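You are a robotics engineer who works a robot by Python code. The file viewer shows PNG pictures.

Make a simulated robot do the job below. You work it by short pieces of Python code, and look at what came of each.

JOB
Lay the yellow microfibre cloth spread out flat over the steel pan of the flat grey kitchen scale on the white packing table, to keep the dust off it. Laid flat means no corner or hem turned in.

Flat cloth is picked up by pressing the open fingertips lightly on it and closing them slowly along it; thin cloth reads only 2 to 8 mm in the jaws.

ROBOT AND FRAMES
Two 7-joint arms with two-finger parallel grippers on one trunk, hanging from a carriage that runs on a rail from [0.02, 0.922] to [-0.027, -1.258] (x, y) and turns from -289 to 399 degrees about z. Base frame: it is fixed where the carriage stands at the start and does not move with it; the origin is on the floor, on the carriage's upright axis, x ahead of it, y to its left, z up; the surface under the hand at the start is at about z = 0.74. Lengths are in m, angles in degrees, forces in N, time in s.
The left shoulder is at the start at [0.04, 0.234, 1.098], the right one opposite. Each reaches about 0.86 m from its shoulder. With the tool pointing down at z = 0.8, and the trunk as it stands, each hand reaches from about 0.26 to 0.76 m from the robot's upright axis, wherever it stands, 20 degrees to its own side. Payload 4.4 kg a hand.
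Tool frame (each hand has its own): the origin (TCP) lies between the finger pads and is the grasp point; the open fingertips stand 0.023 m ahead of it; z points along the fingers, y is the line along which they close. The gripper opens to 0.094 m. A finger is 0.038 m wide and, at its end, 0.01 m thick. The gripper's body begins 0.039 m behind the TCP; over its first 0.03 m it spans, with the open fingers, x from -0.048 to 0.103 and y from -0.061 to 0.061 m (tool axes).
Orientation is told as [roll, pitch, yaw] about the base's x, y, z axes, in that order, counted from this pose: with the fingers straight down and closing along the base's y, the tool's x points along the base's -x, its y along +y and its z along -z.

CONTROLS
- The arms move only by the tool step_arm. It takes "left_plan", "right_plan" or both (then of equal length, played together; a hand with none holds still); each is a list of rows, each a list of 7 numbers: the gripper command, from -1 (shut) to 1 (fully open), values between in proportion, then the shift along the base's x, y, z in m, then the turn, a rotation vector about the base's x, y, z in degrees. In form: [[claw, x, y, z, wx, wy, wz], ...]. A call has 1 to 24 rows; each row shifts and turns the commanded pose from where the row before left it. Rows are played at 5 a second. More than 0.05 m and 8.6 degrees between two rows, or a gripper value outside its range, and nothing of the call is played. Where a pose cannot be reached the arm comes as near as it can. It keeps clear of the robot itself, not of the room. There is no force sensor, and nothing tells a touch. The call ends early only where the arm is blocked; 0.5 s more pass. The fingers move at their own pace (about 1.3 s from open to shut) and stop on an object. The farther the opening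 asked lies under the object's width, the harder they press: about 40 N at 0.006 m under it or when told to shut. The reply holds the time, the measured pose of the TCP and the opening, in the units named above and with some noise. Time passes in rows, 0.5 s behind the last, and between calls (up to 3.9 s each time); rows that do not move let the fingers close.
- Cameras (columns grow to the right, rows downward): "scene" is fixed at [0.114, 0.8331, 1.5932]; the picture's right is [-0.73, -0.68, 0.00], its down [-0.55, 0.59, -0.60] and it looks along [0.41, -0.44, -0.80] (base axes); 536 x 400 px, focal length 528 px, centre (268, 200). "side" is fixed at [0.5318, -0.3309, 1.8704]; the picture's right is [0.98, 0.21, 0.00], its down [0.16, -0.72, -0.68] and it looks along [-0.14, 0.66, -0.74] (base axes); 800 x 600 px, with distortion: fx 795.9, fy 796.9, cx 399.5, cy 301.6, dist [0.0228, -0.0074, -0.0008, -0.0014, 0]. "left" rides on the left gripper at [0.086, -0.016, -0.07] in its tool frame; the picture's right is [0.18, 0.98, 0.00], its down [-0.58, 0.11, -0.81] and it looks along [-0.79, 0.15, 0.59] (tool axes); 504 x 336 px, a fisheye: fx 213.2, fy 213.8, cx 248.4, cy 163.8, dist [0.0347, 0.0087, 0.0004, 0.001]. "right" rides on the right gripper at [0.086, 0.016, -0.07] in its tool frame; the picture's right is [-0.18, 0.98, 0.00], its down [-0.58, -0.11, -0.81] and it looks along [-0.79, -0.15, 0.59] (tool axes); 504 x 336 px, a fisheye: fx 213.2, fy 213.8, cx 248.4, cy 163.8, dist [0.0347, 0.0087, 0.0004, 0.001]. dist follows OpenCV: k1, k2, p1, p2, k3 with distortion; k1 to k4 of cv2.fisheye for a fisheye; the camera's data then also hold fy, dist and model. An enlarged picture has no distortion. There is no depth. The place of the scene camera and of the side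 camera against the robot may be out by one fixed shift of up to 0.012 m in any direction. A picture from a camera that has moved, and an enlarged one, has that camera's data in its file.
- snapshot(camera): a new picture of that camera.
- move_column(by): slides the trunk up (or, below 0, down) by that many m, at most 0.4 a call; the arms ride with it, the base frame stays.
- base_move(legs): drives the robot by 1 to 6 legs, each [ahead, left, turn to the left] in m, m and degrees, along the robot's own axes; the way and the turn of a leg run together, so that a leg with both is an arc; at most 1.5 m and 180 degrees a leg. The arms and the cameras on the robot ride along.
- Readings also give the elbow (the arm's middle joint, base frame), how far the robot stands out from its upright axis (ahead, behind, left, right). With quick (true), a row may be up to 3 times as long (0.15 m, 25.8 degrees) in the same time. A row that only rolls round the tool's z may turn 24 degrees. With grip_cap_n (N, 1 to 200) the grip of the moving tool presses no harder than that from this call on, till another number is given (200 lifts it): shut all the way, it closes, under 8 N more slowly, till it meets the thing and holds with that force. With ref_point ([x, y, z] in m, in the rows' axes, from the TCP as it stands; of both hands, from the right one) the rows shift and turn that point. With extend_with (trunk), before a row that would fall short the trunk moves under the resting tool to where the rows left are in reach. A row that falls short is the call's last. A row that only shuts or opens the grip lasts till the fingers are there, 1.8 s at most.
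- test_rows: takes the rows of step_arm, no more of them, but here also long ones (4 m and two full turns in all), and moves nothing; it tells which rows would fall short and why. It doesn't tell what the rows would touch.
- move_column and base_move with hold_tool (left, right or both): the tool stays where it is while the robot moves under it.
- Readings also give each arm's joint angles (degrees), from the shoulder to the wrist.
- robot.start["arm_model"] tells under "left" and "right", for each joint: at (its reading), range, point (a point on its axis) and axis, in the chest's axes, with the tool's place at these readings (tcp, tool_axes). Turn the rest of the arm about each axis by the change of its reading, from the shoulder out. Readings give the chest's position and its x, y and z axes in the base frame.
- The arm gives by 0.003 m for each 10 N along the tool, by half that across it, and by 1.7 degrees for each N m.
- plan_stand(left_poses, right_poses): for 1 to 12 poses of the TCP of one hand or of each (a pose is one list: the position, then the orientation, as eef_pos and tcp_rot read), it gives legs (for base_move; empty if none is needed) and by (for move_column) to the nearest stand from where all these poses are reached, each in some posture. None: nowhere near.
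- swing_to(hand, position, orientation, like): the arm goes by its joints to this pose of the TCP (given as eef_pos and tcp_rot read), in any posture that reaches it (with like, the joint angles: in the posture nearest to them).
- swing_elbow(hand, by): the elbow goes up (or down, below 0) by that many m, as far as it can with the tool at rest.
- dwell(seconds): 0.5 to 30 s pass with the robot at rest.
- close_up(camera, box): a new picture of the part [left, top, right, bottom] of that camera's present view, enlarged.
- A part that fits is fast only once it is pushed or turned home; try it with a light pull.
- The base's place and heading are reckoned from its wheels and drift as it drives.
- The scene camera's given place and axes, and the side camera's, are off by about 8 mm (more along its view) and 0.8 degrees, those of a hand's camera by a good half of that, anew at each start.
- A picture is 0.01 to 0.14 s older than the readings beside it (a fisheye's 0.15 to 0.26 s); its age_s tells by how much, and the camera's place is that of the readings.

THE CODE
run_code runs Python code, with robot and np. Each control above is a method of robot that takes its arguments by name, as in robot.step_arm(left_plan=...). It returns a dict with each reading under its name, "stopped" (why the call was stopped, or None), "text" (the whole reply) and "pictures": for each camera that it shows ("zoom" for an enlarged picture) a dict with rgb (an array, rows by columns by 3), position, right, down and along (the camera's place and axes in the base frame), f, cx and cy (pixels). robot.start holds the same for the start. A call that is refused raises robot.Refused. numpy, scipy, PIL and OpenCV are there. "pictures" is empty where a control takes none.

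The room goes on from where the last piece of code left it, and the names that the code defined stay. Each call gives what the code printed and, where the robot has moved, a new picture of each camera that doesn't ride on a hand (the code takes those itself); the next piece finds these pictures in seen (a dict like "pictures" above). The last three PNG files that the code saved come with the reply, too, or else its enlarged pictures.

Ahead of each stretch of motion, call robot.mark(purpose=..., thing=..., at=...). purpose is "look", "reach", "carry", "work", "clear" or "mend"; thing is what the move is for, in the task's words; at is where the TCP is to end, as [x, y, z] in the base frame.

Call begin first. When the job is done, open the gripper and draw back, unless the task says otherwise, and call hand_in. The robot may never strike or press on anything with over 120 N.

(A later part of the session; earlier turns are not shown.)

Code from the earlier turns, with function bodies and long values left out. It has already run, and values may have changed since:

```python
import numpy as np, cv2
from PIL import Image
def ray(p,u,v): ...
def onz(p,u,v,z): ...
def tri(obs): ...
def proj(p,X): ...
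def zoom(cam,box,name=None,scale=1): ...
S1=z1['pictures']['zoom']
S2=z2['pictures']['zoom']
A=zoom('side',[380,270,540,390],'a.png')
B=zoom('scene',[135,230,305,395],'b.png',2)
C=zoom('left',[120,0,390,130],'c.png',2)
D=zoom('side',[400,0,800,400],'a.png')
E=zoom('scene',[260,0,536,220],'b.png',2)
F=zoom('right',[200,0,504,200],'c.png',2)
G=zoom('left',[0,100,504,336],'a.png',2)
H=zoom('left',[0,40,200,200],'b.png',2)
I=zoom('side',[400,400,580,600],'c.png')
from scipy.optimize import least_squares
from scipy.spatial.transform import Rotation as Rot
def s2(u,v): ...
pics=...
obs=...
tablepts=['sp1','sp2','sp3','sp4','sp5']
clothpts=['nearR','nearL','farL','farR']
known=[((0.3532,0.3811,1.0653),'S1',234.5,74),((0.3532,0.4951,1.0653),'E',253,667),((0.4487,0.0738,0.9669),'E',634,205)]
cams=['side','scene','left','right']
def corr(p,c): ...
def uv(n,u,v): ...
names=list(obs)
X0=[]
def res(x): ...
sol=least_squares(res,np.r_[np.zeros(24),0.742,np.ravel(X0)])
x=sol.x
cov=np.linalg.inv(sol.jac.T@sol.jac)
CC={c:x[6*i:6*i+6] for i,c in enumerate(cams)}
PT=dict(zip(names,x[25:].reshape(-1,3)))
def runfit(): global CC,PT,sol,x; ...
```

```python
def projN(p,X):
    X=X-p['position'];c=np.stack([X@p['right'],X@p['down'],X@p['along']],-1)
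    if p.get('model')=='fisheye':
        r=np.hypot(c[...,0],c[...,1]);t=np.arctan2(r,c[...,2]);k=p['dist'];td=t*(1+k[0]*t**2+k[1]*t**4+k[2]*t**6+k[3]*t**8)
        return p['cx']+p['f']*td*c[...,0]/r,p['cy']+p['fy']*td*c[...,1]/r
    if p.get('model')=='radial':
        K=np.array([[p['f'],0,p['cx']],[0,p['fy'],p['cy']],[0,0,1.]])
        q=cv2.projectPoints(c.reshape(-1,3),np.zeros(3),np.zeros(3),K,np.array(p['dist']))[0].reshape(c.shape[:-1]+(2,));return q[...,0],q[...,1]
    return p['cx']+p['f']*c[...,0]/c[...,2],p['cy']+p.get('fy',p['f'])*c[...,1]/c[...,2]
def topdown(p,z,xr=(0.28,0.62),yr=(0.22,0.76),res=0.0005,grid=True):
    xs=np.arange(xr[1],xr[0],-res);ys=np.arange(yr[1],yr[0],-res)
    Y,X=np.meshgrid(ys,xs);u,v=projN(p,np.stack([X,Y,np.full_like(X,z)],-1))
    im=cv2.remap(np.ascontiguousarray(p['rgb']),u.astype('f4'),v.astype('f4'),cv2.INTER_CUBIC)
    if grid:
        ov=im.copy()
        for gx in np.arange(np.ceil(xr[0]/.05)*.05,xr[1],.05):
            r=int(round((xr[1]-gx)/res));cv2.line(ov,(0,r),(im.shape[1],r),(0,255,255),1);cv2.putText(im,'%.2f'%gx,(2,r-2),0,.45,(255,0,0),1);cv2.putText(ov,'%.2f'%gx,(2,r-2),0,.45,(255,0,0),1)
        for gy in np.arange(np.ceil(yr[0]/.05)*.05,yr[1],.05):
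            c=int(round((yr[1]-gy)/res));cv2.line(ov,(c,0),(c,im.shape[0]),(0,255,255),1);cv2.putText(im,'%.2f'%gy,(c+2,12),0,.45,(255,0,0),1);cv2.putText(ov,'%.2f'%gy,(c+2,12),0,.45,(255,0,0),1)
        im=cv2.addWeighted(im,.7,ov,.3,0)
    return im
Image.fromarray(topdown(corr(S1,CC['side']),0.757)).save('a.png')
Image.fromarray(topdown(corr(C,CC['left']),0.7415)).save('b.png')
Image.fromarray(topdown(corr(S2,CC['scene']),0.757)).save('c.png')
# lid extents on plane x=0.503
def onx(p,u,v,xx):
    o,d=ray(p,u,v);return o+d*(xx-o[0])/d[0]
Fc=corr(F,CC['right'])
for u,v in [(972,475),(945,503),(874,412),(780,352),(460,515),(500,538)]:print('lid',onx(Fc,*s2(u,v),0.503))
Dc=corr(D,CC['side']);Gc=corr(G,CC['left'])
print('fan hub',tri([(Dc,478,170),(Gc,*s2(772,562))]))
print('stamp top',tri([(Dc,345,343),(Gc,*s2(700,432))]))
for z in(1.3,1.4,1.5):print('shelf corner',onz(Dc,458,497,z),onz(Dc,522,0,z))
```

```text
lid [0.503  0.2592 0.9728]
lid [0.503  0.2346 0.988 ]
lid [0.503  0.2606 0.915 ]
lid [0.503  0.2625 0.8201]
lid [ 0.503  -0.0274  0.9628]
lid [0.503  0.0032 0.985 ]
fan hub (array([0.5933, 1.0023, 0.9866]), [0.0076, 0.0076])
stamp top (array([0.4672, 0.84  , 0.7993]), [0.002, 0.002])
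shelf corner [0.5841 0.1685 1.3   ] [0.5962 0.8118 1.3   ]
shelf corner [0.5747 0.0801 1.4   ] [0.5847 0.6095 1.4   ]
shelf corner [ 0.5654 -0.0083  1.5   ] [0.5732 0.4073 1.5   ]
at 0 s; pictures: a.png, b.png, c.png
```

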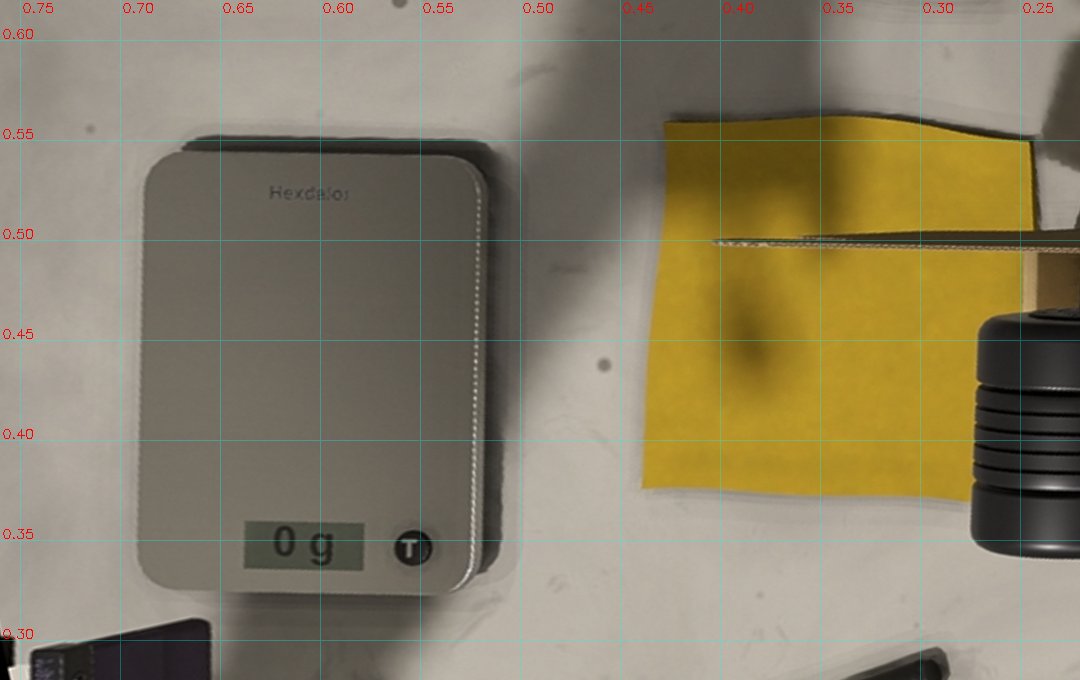

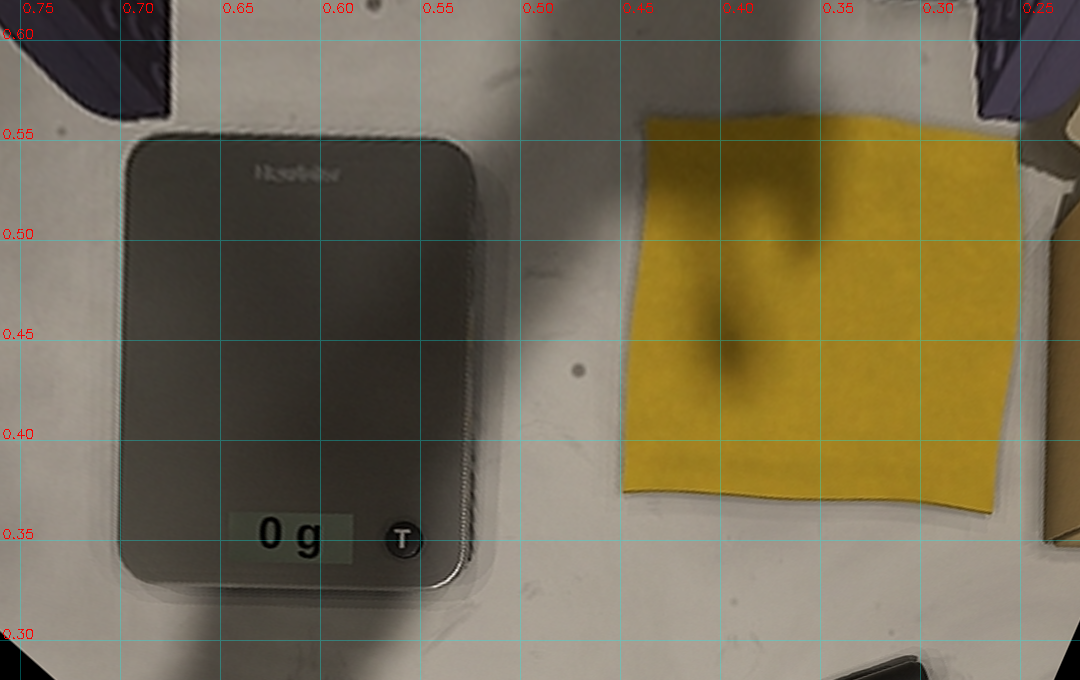

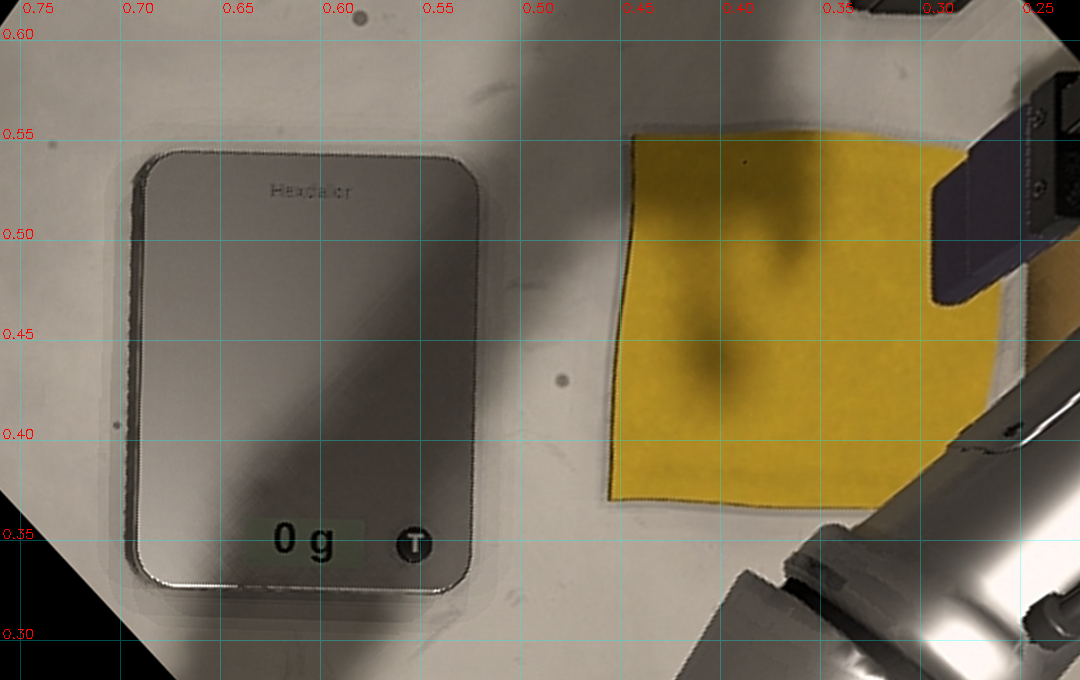

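```python
sideP=corr(robot.start['pictures']['side'],CC['side'])
print('floor/wall',onz(sideP,215,305,0),onz(sideP,232,310,0))
print('table end',onz(sideP,440,160,0.74),onz(sideP,560,178,0.74))
print('table front',onz(sideP,225,580,0.74),onz(sideP,350,260,0.74))
print('wall x',onz(sideP,660,400,0.74))
print('bin',onz(sideP,280,275,0.4))
J=zoom('side',[520,20,660,270],'a.png'); K=zoom('left',[340,120,480,280],'b.png',2)
print(robot.plan_stand(left_poses=[[0.548,0.40,0.763,0,0,177],[0.53,0.66,0.78,0,0,179]],right_poses=[[0.387,0.41,0.763,0,0,-3],[0.367,0.66,0.78,0,0,-1]]))
r=robot.test_rows(left_plan=[[0,0.195,-0.038,-0.2,0,0,-183]]);print(r)
```

```text
floor/wall [-0.4033  1.1752  0.    ] [-0.3438  1.1672  0.    ]
table end [0.3011 1.1061 0.74  ] [0.5725 1.1015 0.74  ]
table front [0.1805 0.0789 0.74  ] [0.1854 0.7508 0.74  ]
wall x [0.7922 0.5399 0.74  ]
bin [-0.0794  0.9858  0.4   ]
{'stopped': None, 'text': 'legs: [[0.011, 0.5035, 0.0], [0.0, 0.0, -15.0]]\nby: -0.1', 'legs': [[0.011, 0.5035, 0.0], [0.0, 0.0, -15.0]], 'by': -0.1, 'pictures': {}}
{'stopped': None, 'text': 'every row is in reach', 'every row is in reach': '', 'pictures': {}}
at 0 s; pictures: scene, side, a.png, b.png
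```

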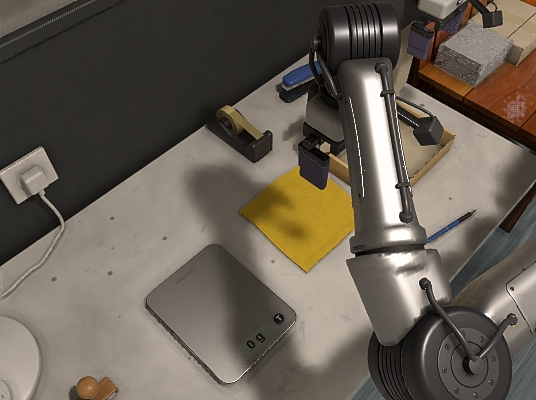

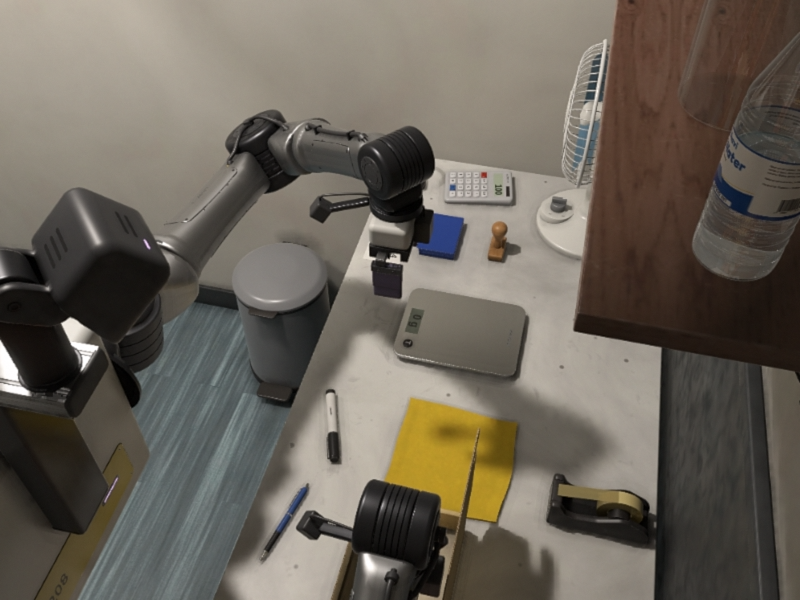

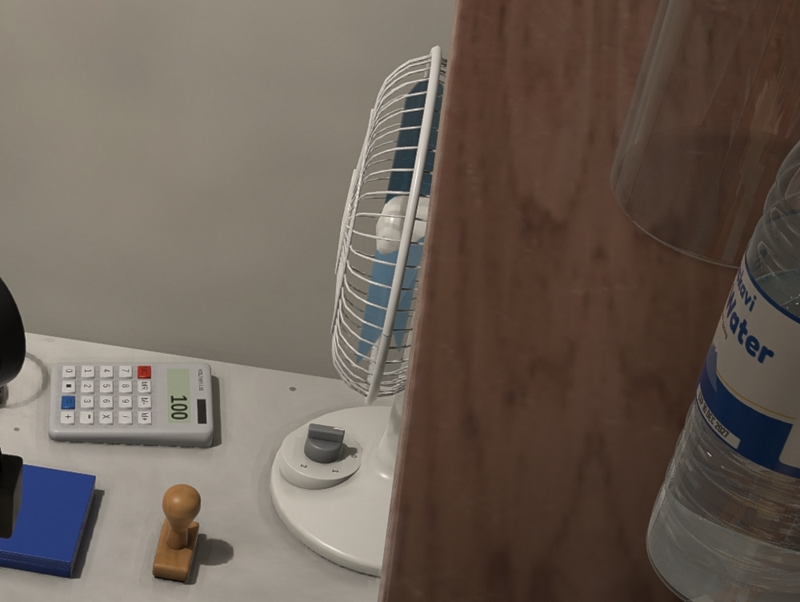

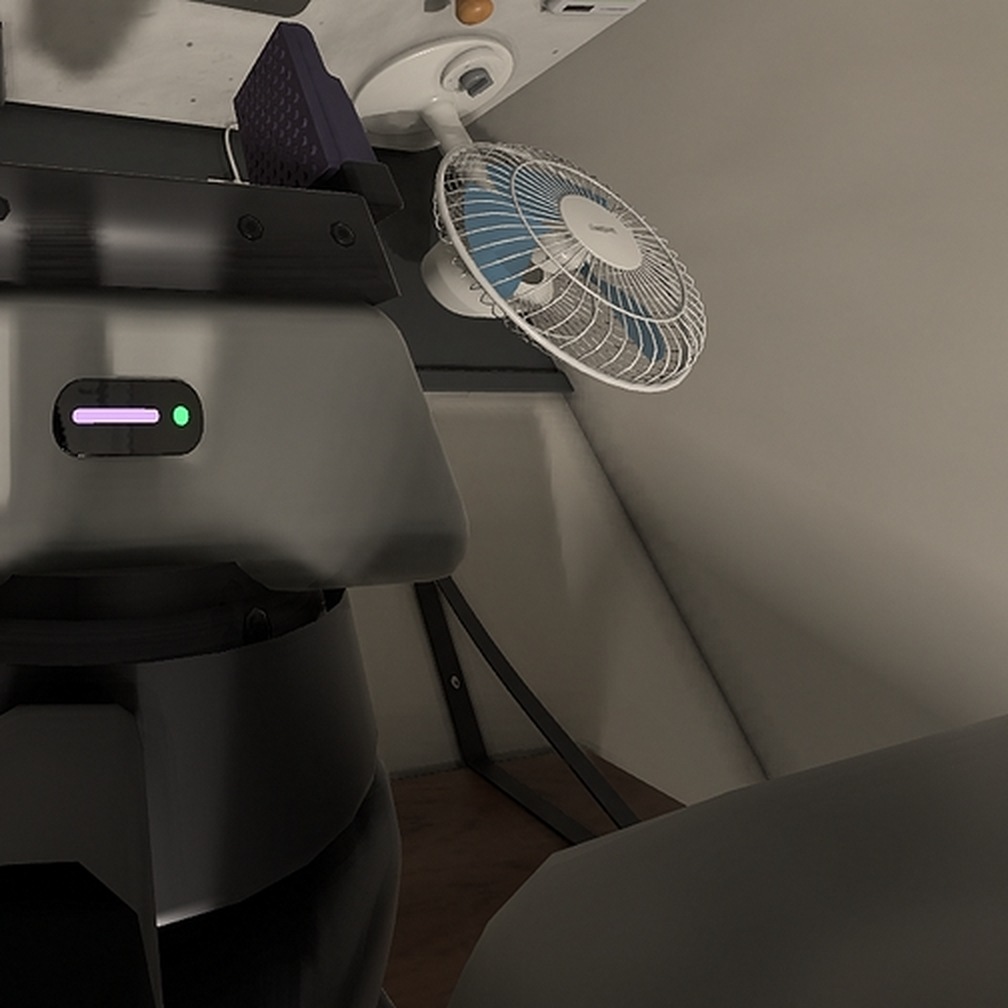

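```python
Kc=corr(K,CC['left']);Jc=corr(J,CC['side'])
for xx in (0.80,0.83): print('corner',onx(Kc,*s2(570,395),xx),onx(Kc,*s2(768,778),xx),'shelf',onx(Kc,*s2(470,762),xx),onx(Kc,*s2(570,742),xx))
print('fan badge',tri([(Jc,346,220),(Kc,*s2(601,231))]))
AM=robot.start['arm_model']
def fk(side,q):
    m=AM[side];Rr=np.eye(3);t=np.zeros(3);pts=[];axs=[]
    for i in range(7):
        p=Rr@np.array(m['point'][i])+t;a=Rr@np.array(m['axis'][i]);a/=np.linalg.norm(a);pts.append(p);axs.append(a)
        dR=Rot.from_rotvec(a*np.radians(q[i]-m['at'][i])).as_matrix();Rr=dR@Rr;t=dR@(t-p)+p
    return Rr@np.array(m['tcp'])+t,Rr@np.array(m['tool_axes']).T,np.array(pts),np.array(axs)
R00=np.diag([-1.,1,-1])
def RT(rpy):return Rot.from_euler('xyz',rpy,degrees=True).as_matrix()@R00
def ik(side,pos,Rm,stand,q0,n=1):
    bx,by,h,cz=stand;Rb=Rot.from_euler('z',h,degrees=True).as_matrix();o=np.array([bx,by,cz])
    p=Rb.T@(np.array(pos)-o);Rl=Rb.T@Rm;q=np.array(q0,float);rg=np.array(AM[side]['range'])
    def f(qq):
        a,b,_,_=fk(side,qq);return np.r_[(a-p)*1000,Rot.from_matrix(b@Rl.T).as_rotvec()*300,(qq-q)*0.01]
    s=least_squares(f,np.clip(q,rg[:,0]+.01,rg[:,1]-.01),bounds=(rg[:,0],rg[:,1]))
    _,_,pts,axs=fk(side,s.x);return s.x,np.linalg.norm(s.fun[:6]),pts@Rb.T+o,axs@Rb.T
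def segd(a,b,c,d):
    s=np.linspace(0,1,40)[:,None];P=a+(b-a)*s;Q=c+(d-c)*s;return np.linalg.norm(P[:,None]-Q[None],axis=2).min()
for stand in [(0.01,0.43,-15,1.096),(0.01,0.47,-22,1.096),(0.011,0.5,-30,1.096),(0.011,0.5,-30,1.0)]:
    print('STAND',stand);out={}
    for side,keys in dict(left=[([0.548,0.40,0.80],[0,0,-183]),([0.548,0.40,0.763],[0,0,-183]),([0.53,0.64,0.82],[20,0,-181]),([0.53,0.66,0.78],[0,0,-181])],right=[([0.387,0.41,0.80],[0,0,-3]),([0.387,0.41,0.763],[0,0,-3]),([0.367,0.64,0.82],[20,0,-1]),([0.367,0.66,0.78],[0,0,-1])]).items():
        q=np.array(AM[side]['at']);p0,R0_,_,_=fk(side,q);Rb=Rot.from_euler('z',stand[2],degrees=True).as_matrix();p0=Rb@p0+[stand[0],stand[1],stand[3]]
        for s in np.linspace(0,1,12)[1:]:
            q,e,pts,axs=ik(side,p0+(np.array(keys[0][0])-p0)*s,RT([0,0,stand[2]+(keys[0][1][2]-stand[2])*s]),stand,q)
        out[side]=[]
        for pos,rpy in keys:
            Rm=Rot.from_euler('x',rpy[0],degrees=True).as_matrix()@RT([0,0,rpy[2]])
            q,e,pts,axs=ik(side,pos,Rm,stand,q);out[side].append((pts,axs));print(side,np.round(q),round(e,1),'elbow',pts[3])
    for (pl,al),(pr,ar) in zip(out['left'],out['right']):print('  L forearm-R housing',round(segd(pl[3],pl[5],pr[5]-.02*ar[5],pr[5]+.02*ar[5]),3),' R forearm-L housing',round(segd(pr[3],pr[5],pl[5]-.02*al[5],pl[5]+.02*al[5]),3))
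```

```text
corner [0.8    1.1279 1.1282] [0.8    1.1187 1.4254] shelf [0.8    0.817  1.3934] [0.8    0.923  1.3911]
corner [0.83   1.1673 1.1263] [0.83   1.1575 1.4401] shelf [0.83   0.8389 1.4063] [0.83   0.9508 1.404 ]
fan badge (array([0.5598, 0.9599, 1.0048]), [0.0005, 0.0005])
STAND (0.01, 0.43, -15, 1.096)
left [  67.   29.  -80.   95.   70.  -91. -104.] 0.0 elbow [0.4566 0.7139 0.9696]
left [  65.   28.  -81.   92.   68.  -87. -105.] 0.0 elbow [0.4507 0.711  0.953 ]
left [  69.   57.  -84.  112.   68. -102. -111.] 0.0 elbow [0.3939 0.8785 1.0175]
left [  62.   66.  -81.  111.   73.  -79. -120.] 0.0 elbow [0.3502 0.923  1.0157]
right [  60.    6.  -82.  106.   62. -101.   83.] 0.0 elbow [0.3021 0.0981 0.9129]
right [ 58.   7. -85. 103.  59. -98.  81.] 0.0 elbow [0.2928 0.0981 0.8978]
right [ 55. -20. -81.  85.  56. -86.  84.] 0.0 elbow [0.3    0.2724 0.902 ]
right [ 58. -23. -90.  79.  58. -92.  86.] 43.4 elbow [0.3055 0.2895 0.9194]
  L forearm-R housing 0.134  R forearm-L housing 0.142
  L forearm-R housing 0.133  R forearm-L housing 0.142
  L forearm-R housing 0.131  R forearm-L housing 0.144
  L forearm-R housing 0.154  R forearm-L housing 0.158
STAND (0.01, 0.47, -22, 1.096)
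left [ 66.  33. -79.  97.  70. -91. -99.] 0.0 elbow [0.4854 0.7209 0.9693]
left [  64.   32.  -80.   94.   68.  -87. -100.] 0.0 elbow [0.4794 0.7185 0.9531]
left [  67.   62.  -83.  117.   70. -103. -104.] 0.0 elbow [0.4297 0.8923 1.0189]
left [  60.   71.  -81.  116.   72.  -77. -113.] 0.0 elbow [0.3867 0.942  1.0249]
right [  61.    5.  -83.  104.   63. -100.   76.] 0.0 elbow [0.2645 0.1101 0.9176]
right [ 59.   6. -86. 102.  59. -97.  74.] 0.0 elbow [0.2555 0.1115 0.9022]
right [ 54. -20. -82.  88.  58. -87.  79.] 0.0 elbow [0.2757 0.2797 0.8975]
right [ 55. -23. -90.  82.  56. -95.  82.] 42.0 elbow [0.2778 0.2979 0.9058]
  L forearm-R housing 0.139  R forearm-L housing 0.142
  L forearm-R housing 0.138  R forearm-L housing 0.142
  L forearm-R housing 0.138  R forearm-L housing 0.144
  L forearm-R housing 0.161  R forearm-L housing 0.161
STAND (0.011, 0.5, -30, 1.096)
left [ 65.  39. -77. 101.  70. -90. -94.] 0.0 elbow [0.5145 0.7252 0.9704]
left [ 62.  38. -78.  98.  68. -87. -95.] 0.0 elbow [0.5087 0.7233 0.9546]
left [  63.   69.  -80.  121.   71. -102.  -98.] 0.0 elbow [0.4618 0.8998 1.0263]
left [  57.   79.  -81.  122.   72.  -74. -106.] 0.0 elbow [0.4209 0.9511 1.0436]
right [ 62.   2. -84. 101.  63. -99.  68.] 0.0 elbow [0.2271 0.1274 0.9238]
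right [ 60.   2. -87.  98.  60. -96.  67.] 0.0 elbow [0.2189 0.1301 0.9081]
right [ 53. -22. -84.  88.  60. -87.  74.] 0.0 elbow [0.2474 0.2896 0.8975]
right [ 51. -23. -90.  86.  52. -97.  76.] 52.2 elbow [0.2398 0.2995 0.8866]
  L forearm-R housing 0.142  R forearm-L housing 0.141
  L forearm-R housing 0.142  R forearm-L housing 0.141
  L forearm-R housing 0.142  R forearm-L housing 0.143
  L forearm-R housing 0.174  R forearm-L housing 0.171
STAND (0.011, 0.5, -30, 1.0)
left [  71.   39.  -70.  105.   77. -101.  -92.] 0.0 elbow [0.5254 0.7219 0.909 ]
left [ 68.  39. -72. 104.  74. -97. -93.] 0.0 elbow [0.5206 0.7242 0.8925]
left [  70.   70.  -72.  125.   82. -113.  -98.] 0.0 elbow [0.4633 0.9043 0.9561]
left [  64.   82.  -73.  127.   82.  -85. -107.] 0.0 elbow [0.4118 0.9633 0.9736]
right [  69.    0.  -77.  105.   72. -107.   72.] 0.0 elbow [0.2491 0.1268 0.8741]
right [  67.    1.  -80.  104.   69. -104.   71.] 0.0 elbow [0.2409 0.1258 0.8559]
right [ 83. -23. -90.  91.  86. -73.  85.] 0.7 elbow [0.3018 0.2637 0.9584]
right [ 73. -23. -90.  92.  74. -91.  85.] 63.8 elbow [0.2916 0.2696 0.9033]
  L forearm-R housing 0.142  R forearm-L housing 0.141
  L forearm-R housing 0.142  R forearm-L housing 0.141
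  L forearm-R housing 0.141  R forearm-L housing 0.143
  L forearm-R housing 0.173  R forearm-L housing 0.171
at 0 s; pictures: none, as the robot has not moved
```

```python
def Rx(a):return Rot.from_euler('x',a,degrees=True).as_matrix()
def ik2(side,pos,Rm,stand,q0,ez):
    bx,by,h,cz=stand;Rb=Rot.from_euler('z',h,degrees=True).as_matrix();o=np.array([bx,by,cz])
    p=Rb.T@(np.array(pos)-o);Rl=Rb.T@Rm;rg=np.array(AM[side]['range'])
    def f(qq):
        a,b,pts,_=fk(side,qq);return np.r_[(a-p)*1000,Rot.from_matrix(b@Rl.T).as_rotvec()*300,(pts[3][2]+cz-ez)*100]
    s=least_squares(f,np.clip(q0,rg[:,0]+.01,rg[:,1]-.01),bounds=(rg[:,0],rg[:,1]),max_nfev=40)
    _,_,pts,axs=fk(side,s.x);return s.x,np.linalg.norm(s.fun[:6]),pts@Rb.T+o,axs@Rb.T
import time;t0=time.time()
for stand in [(0.01,0.45,0,1.096),(0.011,0.52,-8,1.096),(0.012,0.57,-15,1.096)]:
    print('STAND',stand)
    for side,keys,q0 in [('left',[([0.548,0.40,0.763],-183),([0.53,0.66,0.78],-181)],[65,40,-80,95,70,-90,-105]),('right',[([0.387,0.41,0.763],-3),([0.367,0.66,0.78],-1)],[60,5,-80,100,60,-95,80])]:
        for pos,yw in keys:
            for ez in (0.88,0.96,1.04):
                q,e,pts,axs=ik2(side,pos,RT([0,0,yw]),stand,np.array(q0,float),ez);print(side,pos[1],np.round(q),round(e,1),'elbow',np.round(pts[3],3))
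print(time.time()-t0)
```

```text
STAND (0.01, 0.45, 0, 1.096)
left 0.4 [  52.    1.  -60.   74.   45. -102. -125.] 0.0 elbow [0.357 0.661 0.88 ]
left 0.4 [  68.    6.  -86.   74.   69.  -86. -115.] 0.0 elbow [0.4  0.69 0.96]
left 0.4 [  83.    4. -109.   74.   88.  -69. -112.] 0.0 elbow [0.422 0.679 1.04 ]
left 0.66 [  45.   34.  -49.   99.   55. -104. -134.] 0.0 elbow [0.291 0.875 0.88 ]
left 0.66 [  62.   41.  -75.   99.   69.  -89. -126.] 0.0 elbow [0.319 0.909 0.96 ]
left 0.66 [  80.   42. -102.   99.   80.  -73. -122.] 0.0 elbow [0.345 0.911 1.04 ]
right 0.41 [  51.   24.  -77.  116.   56. -101.   88.] 0.0 elbow [0.331 0.091 0.88 ]
right 0.41 [ 68.  25. -95. 116.  65. -86.  96.] 0.0 elbow [0.375 0.085 0.96 ]
right 0.41 [  83.   22. -112.  116.   72.  -71.  102.] 0.0 elbow [0.405 0.104 1.04 ]
right 0.66 [  51.  -15.  -77.   83.   49. -105.   89.] 0.0 elbow [0.331 0.341 0.88 ]
right 0.66 [ 68. -14. -94.  83.  69. -89.  98.] 0.0 elbow [0.38  0.334 0.96 ]
right 0.66 [  82.  -16. -108.   83.   85.  -73.  102.] 0.0 elbow [0.397 0.35  1.04 ]
STAND (0.011, 0.52, -8, 1.096)
left 0.4 [  52.    0.  -58.   72.   43. -102. -120.] 0.0 elbow [0.383 0.679 0.88 ]
left 0.4 [  68.    6.  -85.   72.   69.  -86. -109.] 0.0 elbow [0.431 0.703 0.96 ]
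left 0.4 [  83.    4. -109.   72.   89.  -69. -106.] 0.0 elbow [0.451 0.69  1.04 ]
left 0.66 [  43.   37.  -50.  104.   56. -104. -123.] 0.0 elbow [0.339 0.918 0.88 ]
left 0.66 [  61.   44.  -76.  104.   68.  -89. -115.] 0.0 elbow [0.372 0.946 0.96 ]
left 0.66 [  80.   44. -102.  104.   78.  -74. -110.] 0.0 elbow [0.399 0.943 1.04 ]
right 0.41 [  50.   26.  -75.  116.   56. -101.   77.] 0.0 elbow [0.271 0.108 0.88 ]
right 0.41 [ 67.  28. -94. 116.  65. -86.  85.] 0.0 elbow [0.313 0.093 0.96 ]
right 0.41 [  83.   24. -112.  116.   72.  -71.   91.] 0.0 elbow [0.345 0.107 1.04 ]
right 0.66 [  53.  -11.  -81.   91.   52. -104.   87.] 0.0 elbow [0.32  0.342 0.88 ]
right 0.66 [ 68. -11. -96.  91.  69. -89.  96.] 0.0 elbow [0.365 0.334 0.96 ]
right 0.66 [  83.  -14. -109.   91.   82.  -73.  100.] 0.0 elbow [0.384 0.349 1.04 ]
STAND (0.012, 0.57, -15, 1.096)
left 0.4 [  52.    1.  -56.   71.   42. -102. -116.] 0.0 elbow [0.403 0.69  0.88 ]
left 0.4 [  68.    7.  -84.   71.   69.  -86. -105.] 0.0 elbow [0.454 0.711 0.96 ]
left 0.4 [  83.    6. -109.   71.   90.  -69. -102.] 0.0 elbow [0.472 0.697 1.04 ]
left 0.66 [  41.   39.  -49.  108.   57. -104. -115.] 0.0 elbow [0.376 0.942 0.88 ]
left 0.66 [  59.   46.  -75.  108.   68.  -89. -107.] 0.0 elbow [0.413 0.965 0.96 ]
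left 0.66 [  80.   47. -102.  108.   77.  -74. -102.] 0.0 elbow [0.44  0.959 1.04 ]
right 0.41 [  50.   26.  -73.  113.   56. -101.   67.] 0.0 elbow [0.222 0.131 0.88 ]
right 0.41 [ 67.  27. -93. 113.  66. -86.  75.] 0.0 elbow [0.26  0.111 0.96 ]
right 0.41 [  83.   25. -111.  113.   74.  -71.   81.] 0.0 elbow [0.293 0.119 1.04 ]
right 0.66 [  53.  -10.  -83.   95.   54. -104.   83.] 0.0 elbow [0.297 0.347 0.88 ]
right 0.66 [ 69.  -9. -97.  95.  69. -89.  91.] 0.0 elbow [0.34  0.335 0.96 ]
right 0.66 [  83.  -13. -109.   95.   81.  -73.   96.] 0.0 elbow [0.361 0.348 1.04 ]
2.892707109451294
at 0 s; pictures: none, as the robot has not moved
```

```python
CMD={'left':[np.array(robot.start['left_eef_pos']),RT([0,0,0]),1.0],'right':[np.array(robot.start['right_eef_pos']),RT([0,0,0]),1.0]}
def gap2c(g):return float(np.clip(2*g/0.094-1,-1,1))
def ease(n,a=0.25):
    t=(np.arange(n)+.5)/n;w=np.minimum(1,np.minimum(t,1-t)/a+0.25) if a>0 else np.ones(n);return np.cumsum(w)/w.sum()
def seg(start,pos=None,Rm=None,g=None,n=8,a=0.25):
    p0,R0_,g0=start;pos=p0 if pos is None else np.array(pos,float);Rm=R0_ if Rm is None else Rm;g=g0 if g is None else g
    rv=Rot.from_matrix(Rm@R0_.T).as_rotvec()
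    return [[p0+(pos-p0)*s,Rot.from_rotvec(rv*s).as_matrix()@R0_,g0+(g-g0)*s] for s in ease(n,a)]
def torows(side,poses):
    p,Rr,g=CMD[side];rows=[]
    for q,Rq,gq in poses:
        rows.append([float(np.clip(gq,-1,1))]+[float(v) for v in q-p]+[float(v) for v in np.degrees(Rot.from_matrix(Rq@Rr.T).as_rotvec())]);p,Rr=q,Rq
    return rows
def show(r):
    print('t',r.get('t'),'stopped',r['stopped'])
    for s in('left','right'):
        print(s,r[s+'_eef_pos'],r[s+'_tcp_rot'],'gap',r[s+'_finger_gap'],'err',np.array(r[s+'_eef_pos'])-CMD[s][0],'q',r[s+'_joint angles'],'elbow',r[s+'_elbow'])
    print(r['robot x, y, heading'],r['chest position'],r['stands out'])
def go(left=None,right=None,test=False,**kw):
    a={}
    if left:a['left_plan']=torows('left',left)
    if right:a['right_plan']=torows('right',right)
    t=robot.test_rows(**a)['text']
    if test or 'every row is in reach' not in t:print('TEST:',t);return None
    r=robot.step_arm(**a,**kw)
    if left:CMD['left']=list(left[-1])
    if right:CMD['right']=list(right[-1])
    show(r);return r
G0=gap2c(0.055)
Lp=seg(CMD['left'],[0.548,0.393,0.93],RT([0,0,-115]),G0,n=16,a=0.15)
Rp=seg(CMD['right'],[0.376,-0.117,0.87],RT([0,0,-3]),G0,n=16,a=0.15)
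print(np.abs(np.array(torows('left',Lp))).max(0))
robot.mark(purpose='reach',thing='yellow microfibre cloth',at=[0.548,0.393,0.763])
r=go(Lp,Rp)
if r:print(r['text'])
```

```text
[0.9741 0.0133 0.0031 0.0108 0.     0.     7.8409]
t 4.3 stopped None
left [0.5465, 0.3916, 0.9298] [0.1, 0.2, -115.0] gap 0.055 err [-0.0015 -0.0014 -0.0002] q [69.3, 57.0, -61.2, 92.6, 79.0, -101.4, -83.4] elbow [0.2563, 0.5341, 1.0322]
right [0.3756, -0.1175, 0.8701] [0.0, 0.0, -2.9] gap 0.0546 err [-0.0004 -0.0005  0.0001] q [75.8, 38.3, -86.7, 128.9, 77.7, -92.7, 92.9] elbow [0.3461, -0.441, 1.0233]
[0.0024, 0.0023, 0.0] [-0.0005, 0.0001, 1.0988] [0.601, 0.094, 0.612, 0.509]
t: 4.3
left_eef_pos: [0.5465, 0.3916, 0.9298]
left_tcp_rot: [0.1, 0.2, -115.0]
left_finger_gap: 0.055
left_joint angles: [69.3, 57.0, -61.2, 92.6, 79.0, -101.4, -83.4]
left_elbow: [0.2563, 0.5341, 1.0322]
right_eef_pos: [0.3756, -0.1175, 0.8701]
right_tcp_rot: [0.0, 0.0, -2.9]
right_finger_gap: 0.0546
right_joint angles: [75.8, 38.3, -86.7, 128.9, 77.7, -92.7, 92.9]
right_elbow: [0.3461, -0.441, 1.0233]
left joints allow a turn about the tool's z of: [90.0, -260.0]
right joints allow a turn about the tool's z of: [80.0, -260.0]
trunk travel left (down, up): [-0.315, 0.455]
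robot x, y, heading: [0.0024, 0.0023, 0.0]
stands out: [0.601, 0.094, 0.612, 0.509]
chest position: [-0.0005, 0.0001, 1.0988]
chest axes: [[1.0, 0.0, 0.0], [0.0, 1.0, 0.0], [0.0, 0.0, 1.0]]
at 4 s; pictures: scene, side
```

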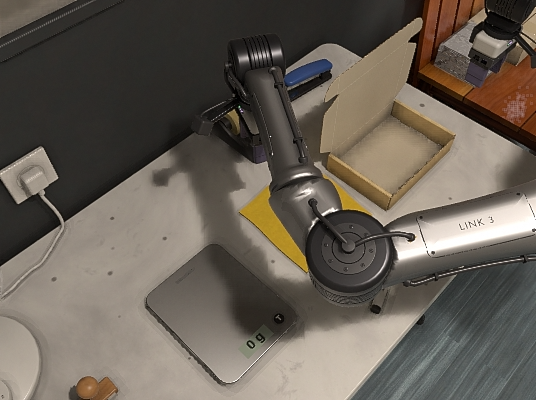

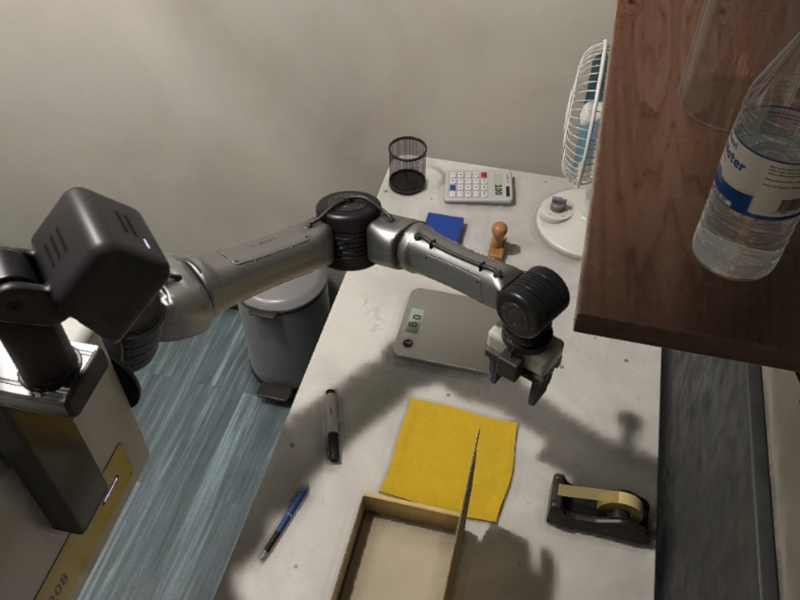

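```python
L1=robot.snapshot(camera='left')['pictures']['left']
L1z=zoom('left',[120,0,390,150],'a.png',2)
robot.mark(purpose='reach',thing='yellow microfibre cloth',at=[0.387,0.403,0.763])
r=robot.base_move(legs=[[0.0112,0.52,0]],hold_tool='left')
print(r['text'])
L2=robot.snapshot(camera='left')['pictures']['left']
L2z=zoom('left',[120,0,390,150],'b.png',2)
R2z=zoom('right',[120,0,390,150],'c.png',2)
```

```text
t: 15.3
left_eef_pos: [0.5456, 0.3849, 0.929]
left_tcp_rot: [0.1, 0.2, -115.4]
left_finger_gap: 0.055
left_joint angles: [78.6, -6.1, -73.1, 68.7, 72.2, -102.4, -43.9]
left_elbow: [0.4162, 0.6809, 1.0288]
right_eef_pos: [0.386, 0.398, 0.8706]
right_tcp_rot: [0.0, -0.1, -3.2]
right_finger_gap: 0.0546
right_joint angles: [76.1, 38.3, -86.4, 129.0, 78.2, -92.9, 92.9]
right_elbow: [0.3548, 0.0726, 1.0206]
trunk travel left (down, up): [-0.312, 0.458]
robot x, y, heading: [0.0094, 0.5163, -0.7]
stands out: [0.59, 0.094, 0.297, 0.509]
chest position: [0.0107, 0.5174, 1.094]
chest axes: [[1.0, -0.0074, 0.0], [0.0074, 1.0, 0.0], [0.0, 0.0, 1.0]]
at 15 s; pictures: scene, side, a.png, b.png, c.png
```

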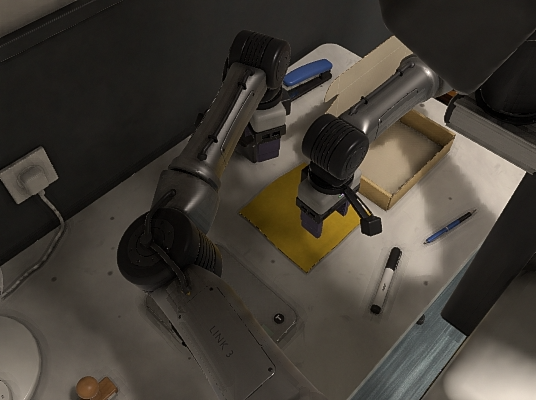

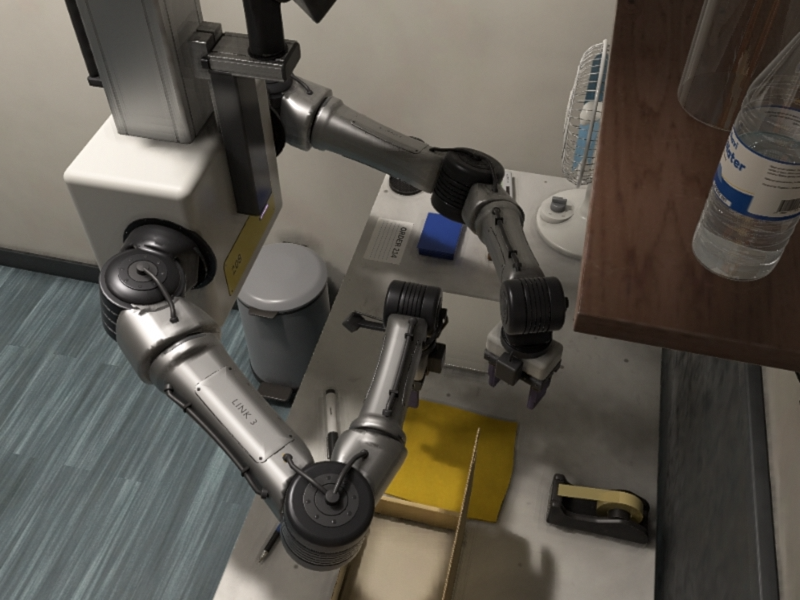

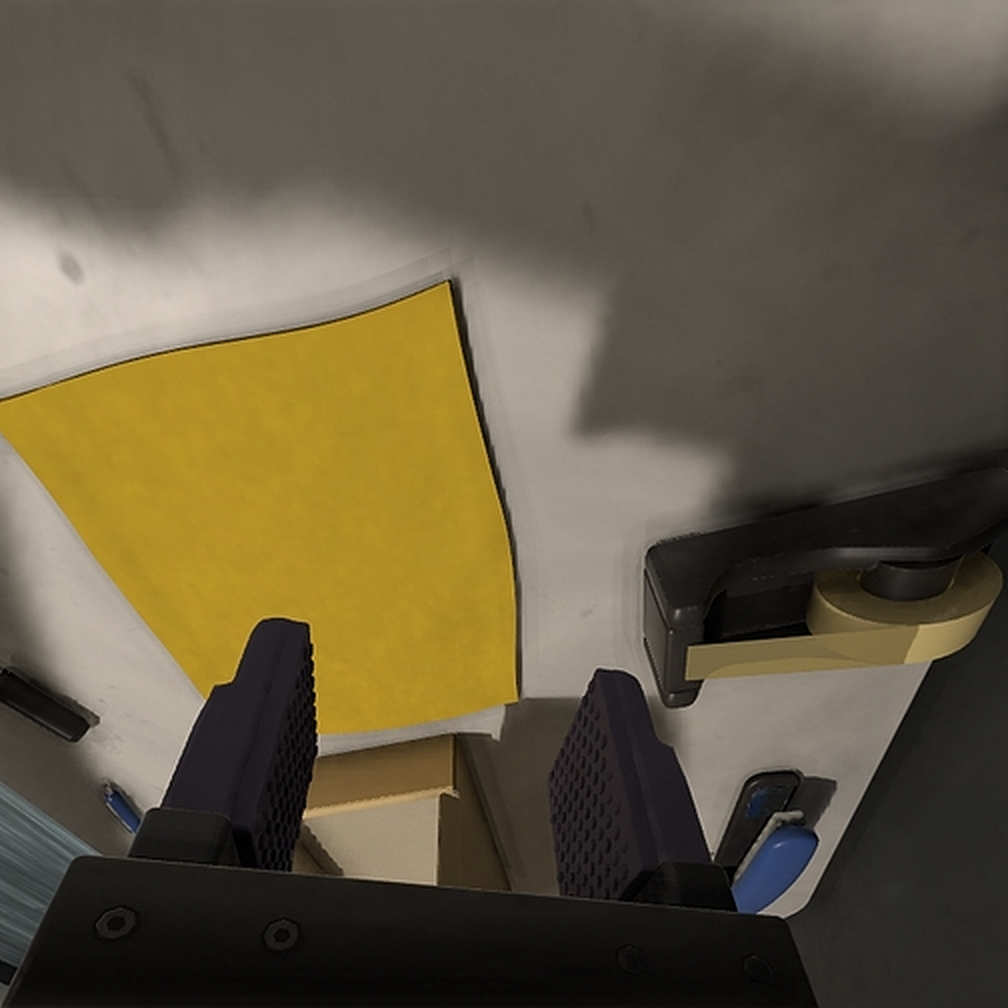

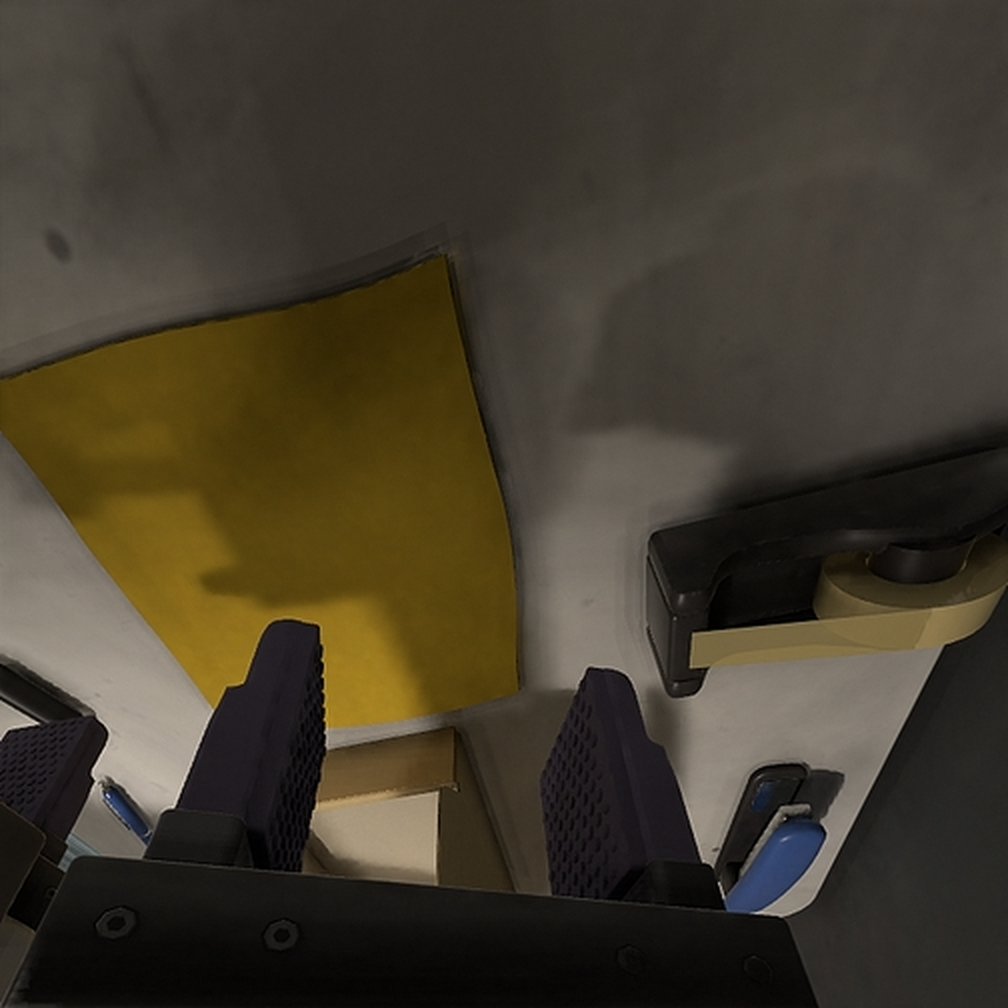

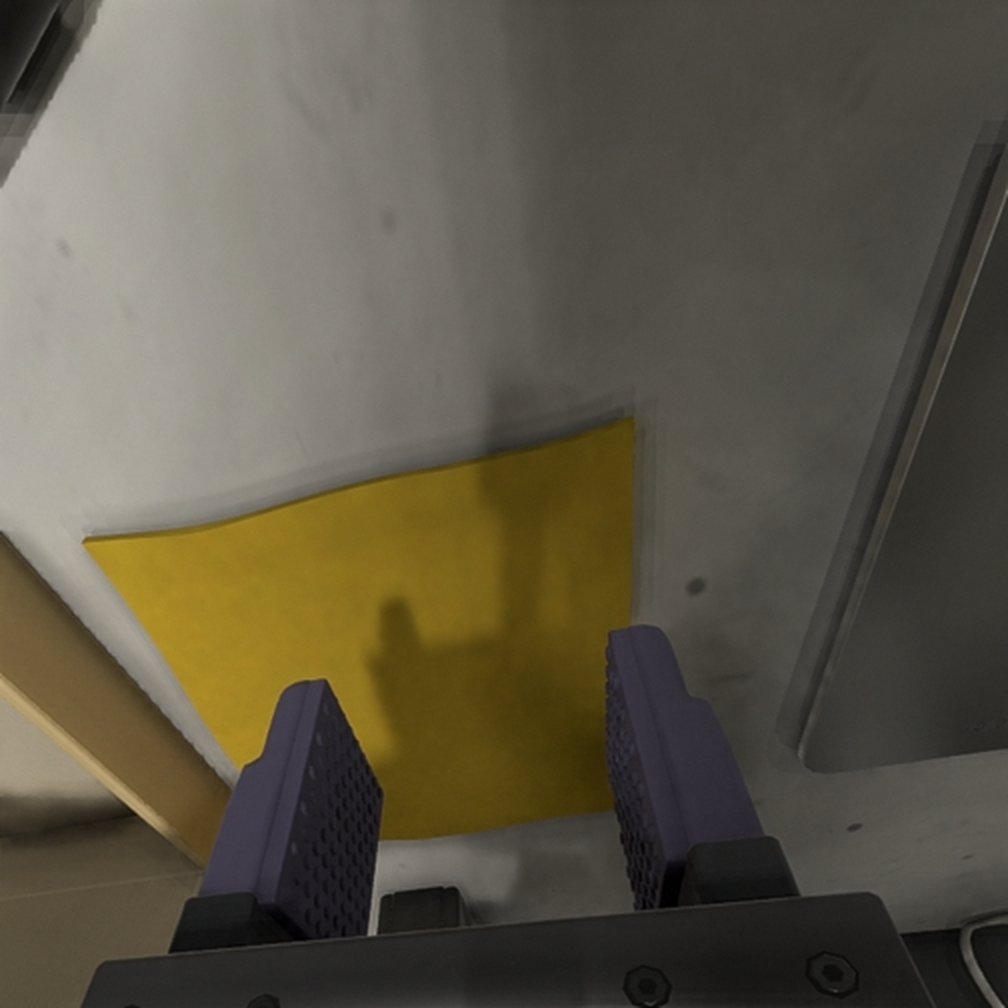

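```python
pics.update(L1=(L1z,'left',2),L2=(L2z,'left',2),R2=(R2z,'right',2))
after={'L2','R2'}
obs['farL']+=[('L1',449,281),('L2',445,255)]
obs['farR']+=[('L1',517,701),('L2',518,691)]
obs['sp1']+=[('L1',70,267),('L2',57,245),('R2',696,586)]
obs['nearL']+=[('R2',633,421)];obs['nearR']+=[('R2',85,543)];obs['sp2']+=[('R2',854,827)]
def corrL(p,c,dr=None):
    # c in the camera's own axes; dr = drift (true = Rz*(read - base) + base + d)
    M=np.stack([p['right'],p['down'],p['along']],1);q=dict(p)
    pos=p['position']+M@c[:3];M2=M@Rot.from_rotvec(c[3:]).as_matrix()
    if dr is not None:
        Rz=Rot.from_rotvec([0,0,dr[2]]).as_matrix();b=np.array([0.0107,0.5174,0]);pos=Rz@(pos-b)+b+[dr[0],dr[1],0];M2=Rz@M2
    q['position']=pos;q['right'],q['down'],q['along']=M2.T;return q
def res2(x):
    cc={c:x[6*i:6*i+6] for i,c in enumerate(cams)};zt=x[24];dr=x[25:28];P=x[28:].reshape(-1,3);r=[]
    for c in cams:
        sp,sr=(0.009,0.008) if c in('side','scene') else (0.003,0.005)
        r+=list(cc[c][:3]/sp)+list(cc[c][3:]/sr)
    r+=list(dr/[0.01,0.01,0.015])
    cp={k:corrL(p,cc[c],dr if k in after else None) for k,(p,c,_) in pics.items()}
    for n,X in zip(names,P):
        for k,u,v in obs[n]:r+=list((proj(cp[k],X)-uv(k,u,v))/(0.8 if k[0] not in 'LR' else 1.2))
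        if n in tablepts:r.append((X[2]-zt)/0.0003)
        if n in clothpts:r.append((X[2]-zt-0.0025)/0.001)
    for X,k,u,v in known:r+=list((proj(cp[k],X)-uv(k,u,v))/2.5)
    return np.array(r)
def runfit2():
    global x2,CL,DR,PT
    sol=least_squares(res2,np.r_[np.zeros(24),0.74,0,0,0,np.ravel([PT[n] for n in names])],loss='soft_l1',f_scale=1.5)
    x2=sol.x;cov=np.linalg.inv(sol.jac.T@sol.jac);CL={c:x2[6*i:6*i+6] for i,c in enumerate(cams)};DR=x2[25:28]
    print('cost',sol.cost,'zt',x2[24],np.sqrt(cov[24,24]),'drift',DR[:2],np.degrees(DR[2]))
    for c in cams:print(c,CL[c][:3],np.degrees(CL[c][3:]))
    PT=dict(zip(names,x2[28:].reshape(-1,3)))
    for n in names[:10]:print(n,PT[n],'read',toread(PT[n]),[(k,np.round(proj(corrL(pics[k][0],CL[pics[k][1]],DR if k in after else None),PT[n])-uv(k,u,v),1).tolist()) for k,u,v in obs[n] if k[0] in 'LR'])
def toread(X):
    Rz=Rot.from_rotvec([0,0,DR[2]]).as_matrix();b=np.array([0.0107,0.5174,0]);return Rz.T@(np.array(X)-b-[DR[0],DR[1],0])+b
runfit2()
```

```text
cost 38.46193561407623 zt 0.7384320212661142 0.002119658238991094 drift [ 0.0007 -0.0006] 0.0193693668063273
side [-0.0038  0.0057  0.0039] [-0.3332 -0.1992 -0.1741]
scene [-0.0004  0.0044 -0.0026] [-0.288   0.0365  0.0927]
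left [ 0.0057  0.0028 -0.0045] [-0.0923 -0.0155  0.495 ]
right [-0.0018 -0.0015  0.0015] [-0.0589 -0.2049  0.4693]
nearR [0.3627 0.2651 0.741 ] read [0.3618 0.2655 0.741 ] [('R2', [-0.2, -1.1])]
nearL [0.3734 0.4502 0.7413] read [0.3727 0.4507 0.7413] [('R2', [-0.2, -0.7])]
farL [0.559  0.4383 0.7427] read [0.5582 0.4386 0.7427] [('L1', [-0.6, -0.2]), ('L2', [0.2, -1.2])]
farR [0.5487 0.2533 0.742 ] read [0.5479 0.2536 0.742 ] [('L1', [1.1, -0.7]), ('L2', [1.8, 0.0])]
sp1 [0.4357 0.4728 0.7383] read [0.435  0.4732 0.7383] [('L1', [-0.5, 1.4]), ('L2', [-0.1, 0.5]), ('R2', [-0.3, 0.8])]
sp2 [0.6216 0.5759 0.7384] read [0.6209 0.5762 0.7384] [('R2', [-0.4, 0.7])]
sp3 [0.2718 0.1235 0.7384] read [0.2709 0.1239 0.7384] []
sp4 [ 0.462  -0.0683  0.7384] read [ 0.4611 -0.0679  0.7384] []
sp5 [0.7326 0.6147 0.7384] read [0.7319 0.615  0.7384] []
T [0.3463 0.5546 0.7577] read [0.3456 0.5551 0.7577] []
at 15 s; pictures: none, as the robot has not moved
```

```python
for s in('left','right'):CMD[s]=[np.array(r[s+'_eef_pos']),RT([0,0,r[s+'_tcp_rot'][2]]),G0]
PL=np.array([0.547,0.394,0.773]);PR=np.array([0.385,0.4055,0.773])
Lp=seg(CMD['left'],PL,RT([0,0,-183.5]),n=11,a=0.2)
Rp=seg(CMD['right'],PR,RT([0,0,-3.5]),n=11,a=0.2)
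print(np.abs(np.array(torows('left',Lp))).max(0))
robot.mark(purpose='reach',thing='yellow microfibre cloth, its two left corners',at=[0.547,0.394,0.763])
r=go(Lp,Rp)
if r:
    L3z=zoom('left',[170,60,330,200],'a.png',2);R3z=zoom('right',[170,60,330,200],'b.png',2)
```

```text
[0.1702 0.0001 0.0009 0.0159 0.     0.     6.9361]
t 17.9 stopped None
left [0.5479, 0.3939, 0.7719] [0.2, 0.2, 176.6] gap 0.055 err [ 0.0009 -0.0001 -0.0011] q [69.3, -5.2, -85.4, 62.8, 68.5, -86.0, -115.2] elbow [0.4011, 0.6867, 0.9676]
right [0.3864, 0.4065, 0.772] [0.0, -0.2, -3.2] gap 0.0546 err [ 0.0014  0.001  -0.001 ] q [66.6, 36.2, -92.6, 122.7, 65.0, -86.6, 90.6] elbow [0.3429, 0.0839, 0.9662]
[0.0094, 0.5164, -0.7] [0.0108, 0.5175, 1.0941] [0.654, 0.094, 0.297, 0.496]
at 18 s; pictures: scene, side, a.png, b.png
```

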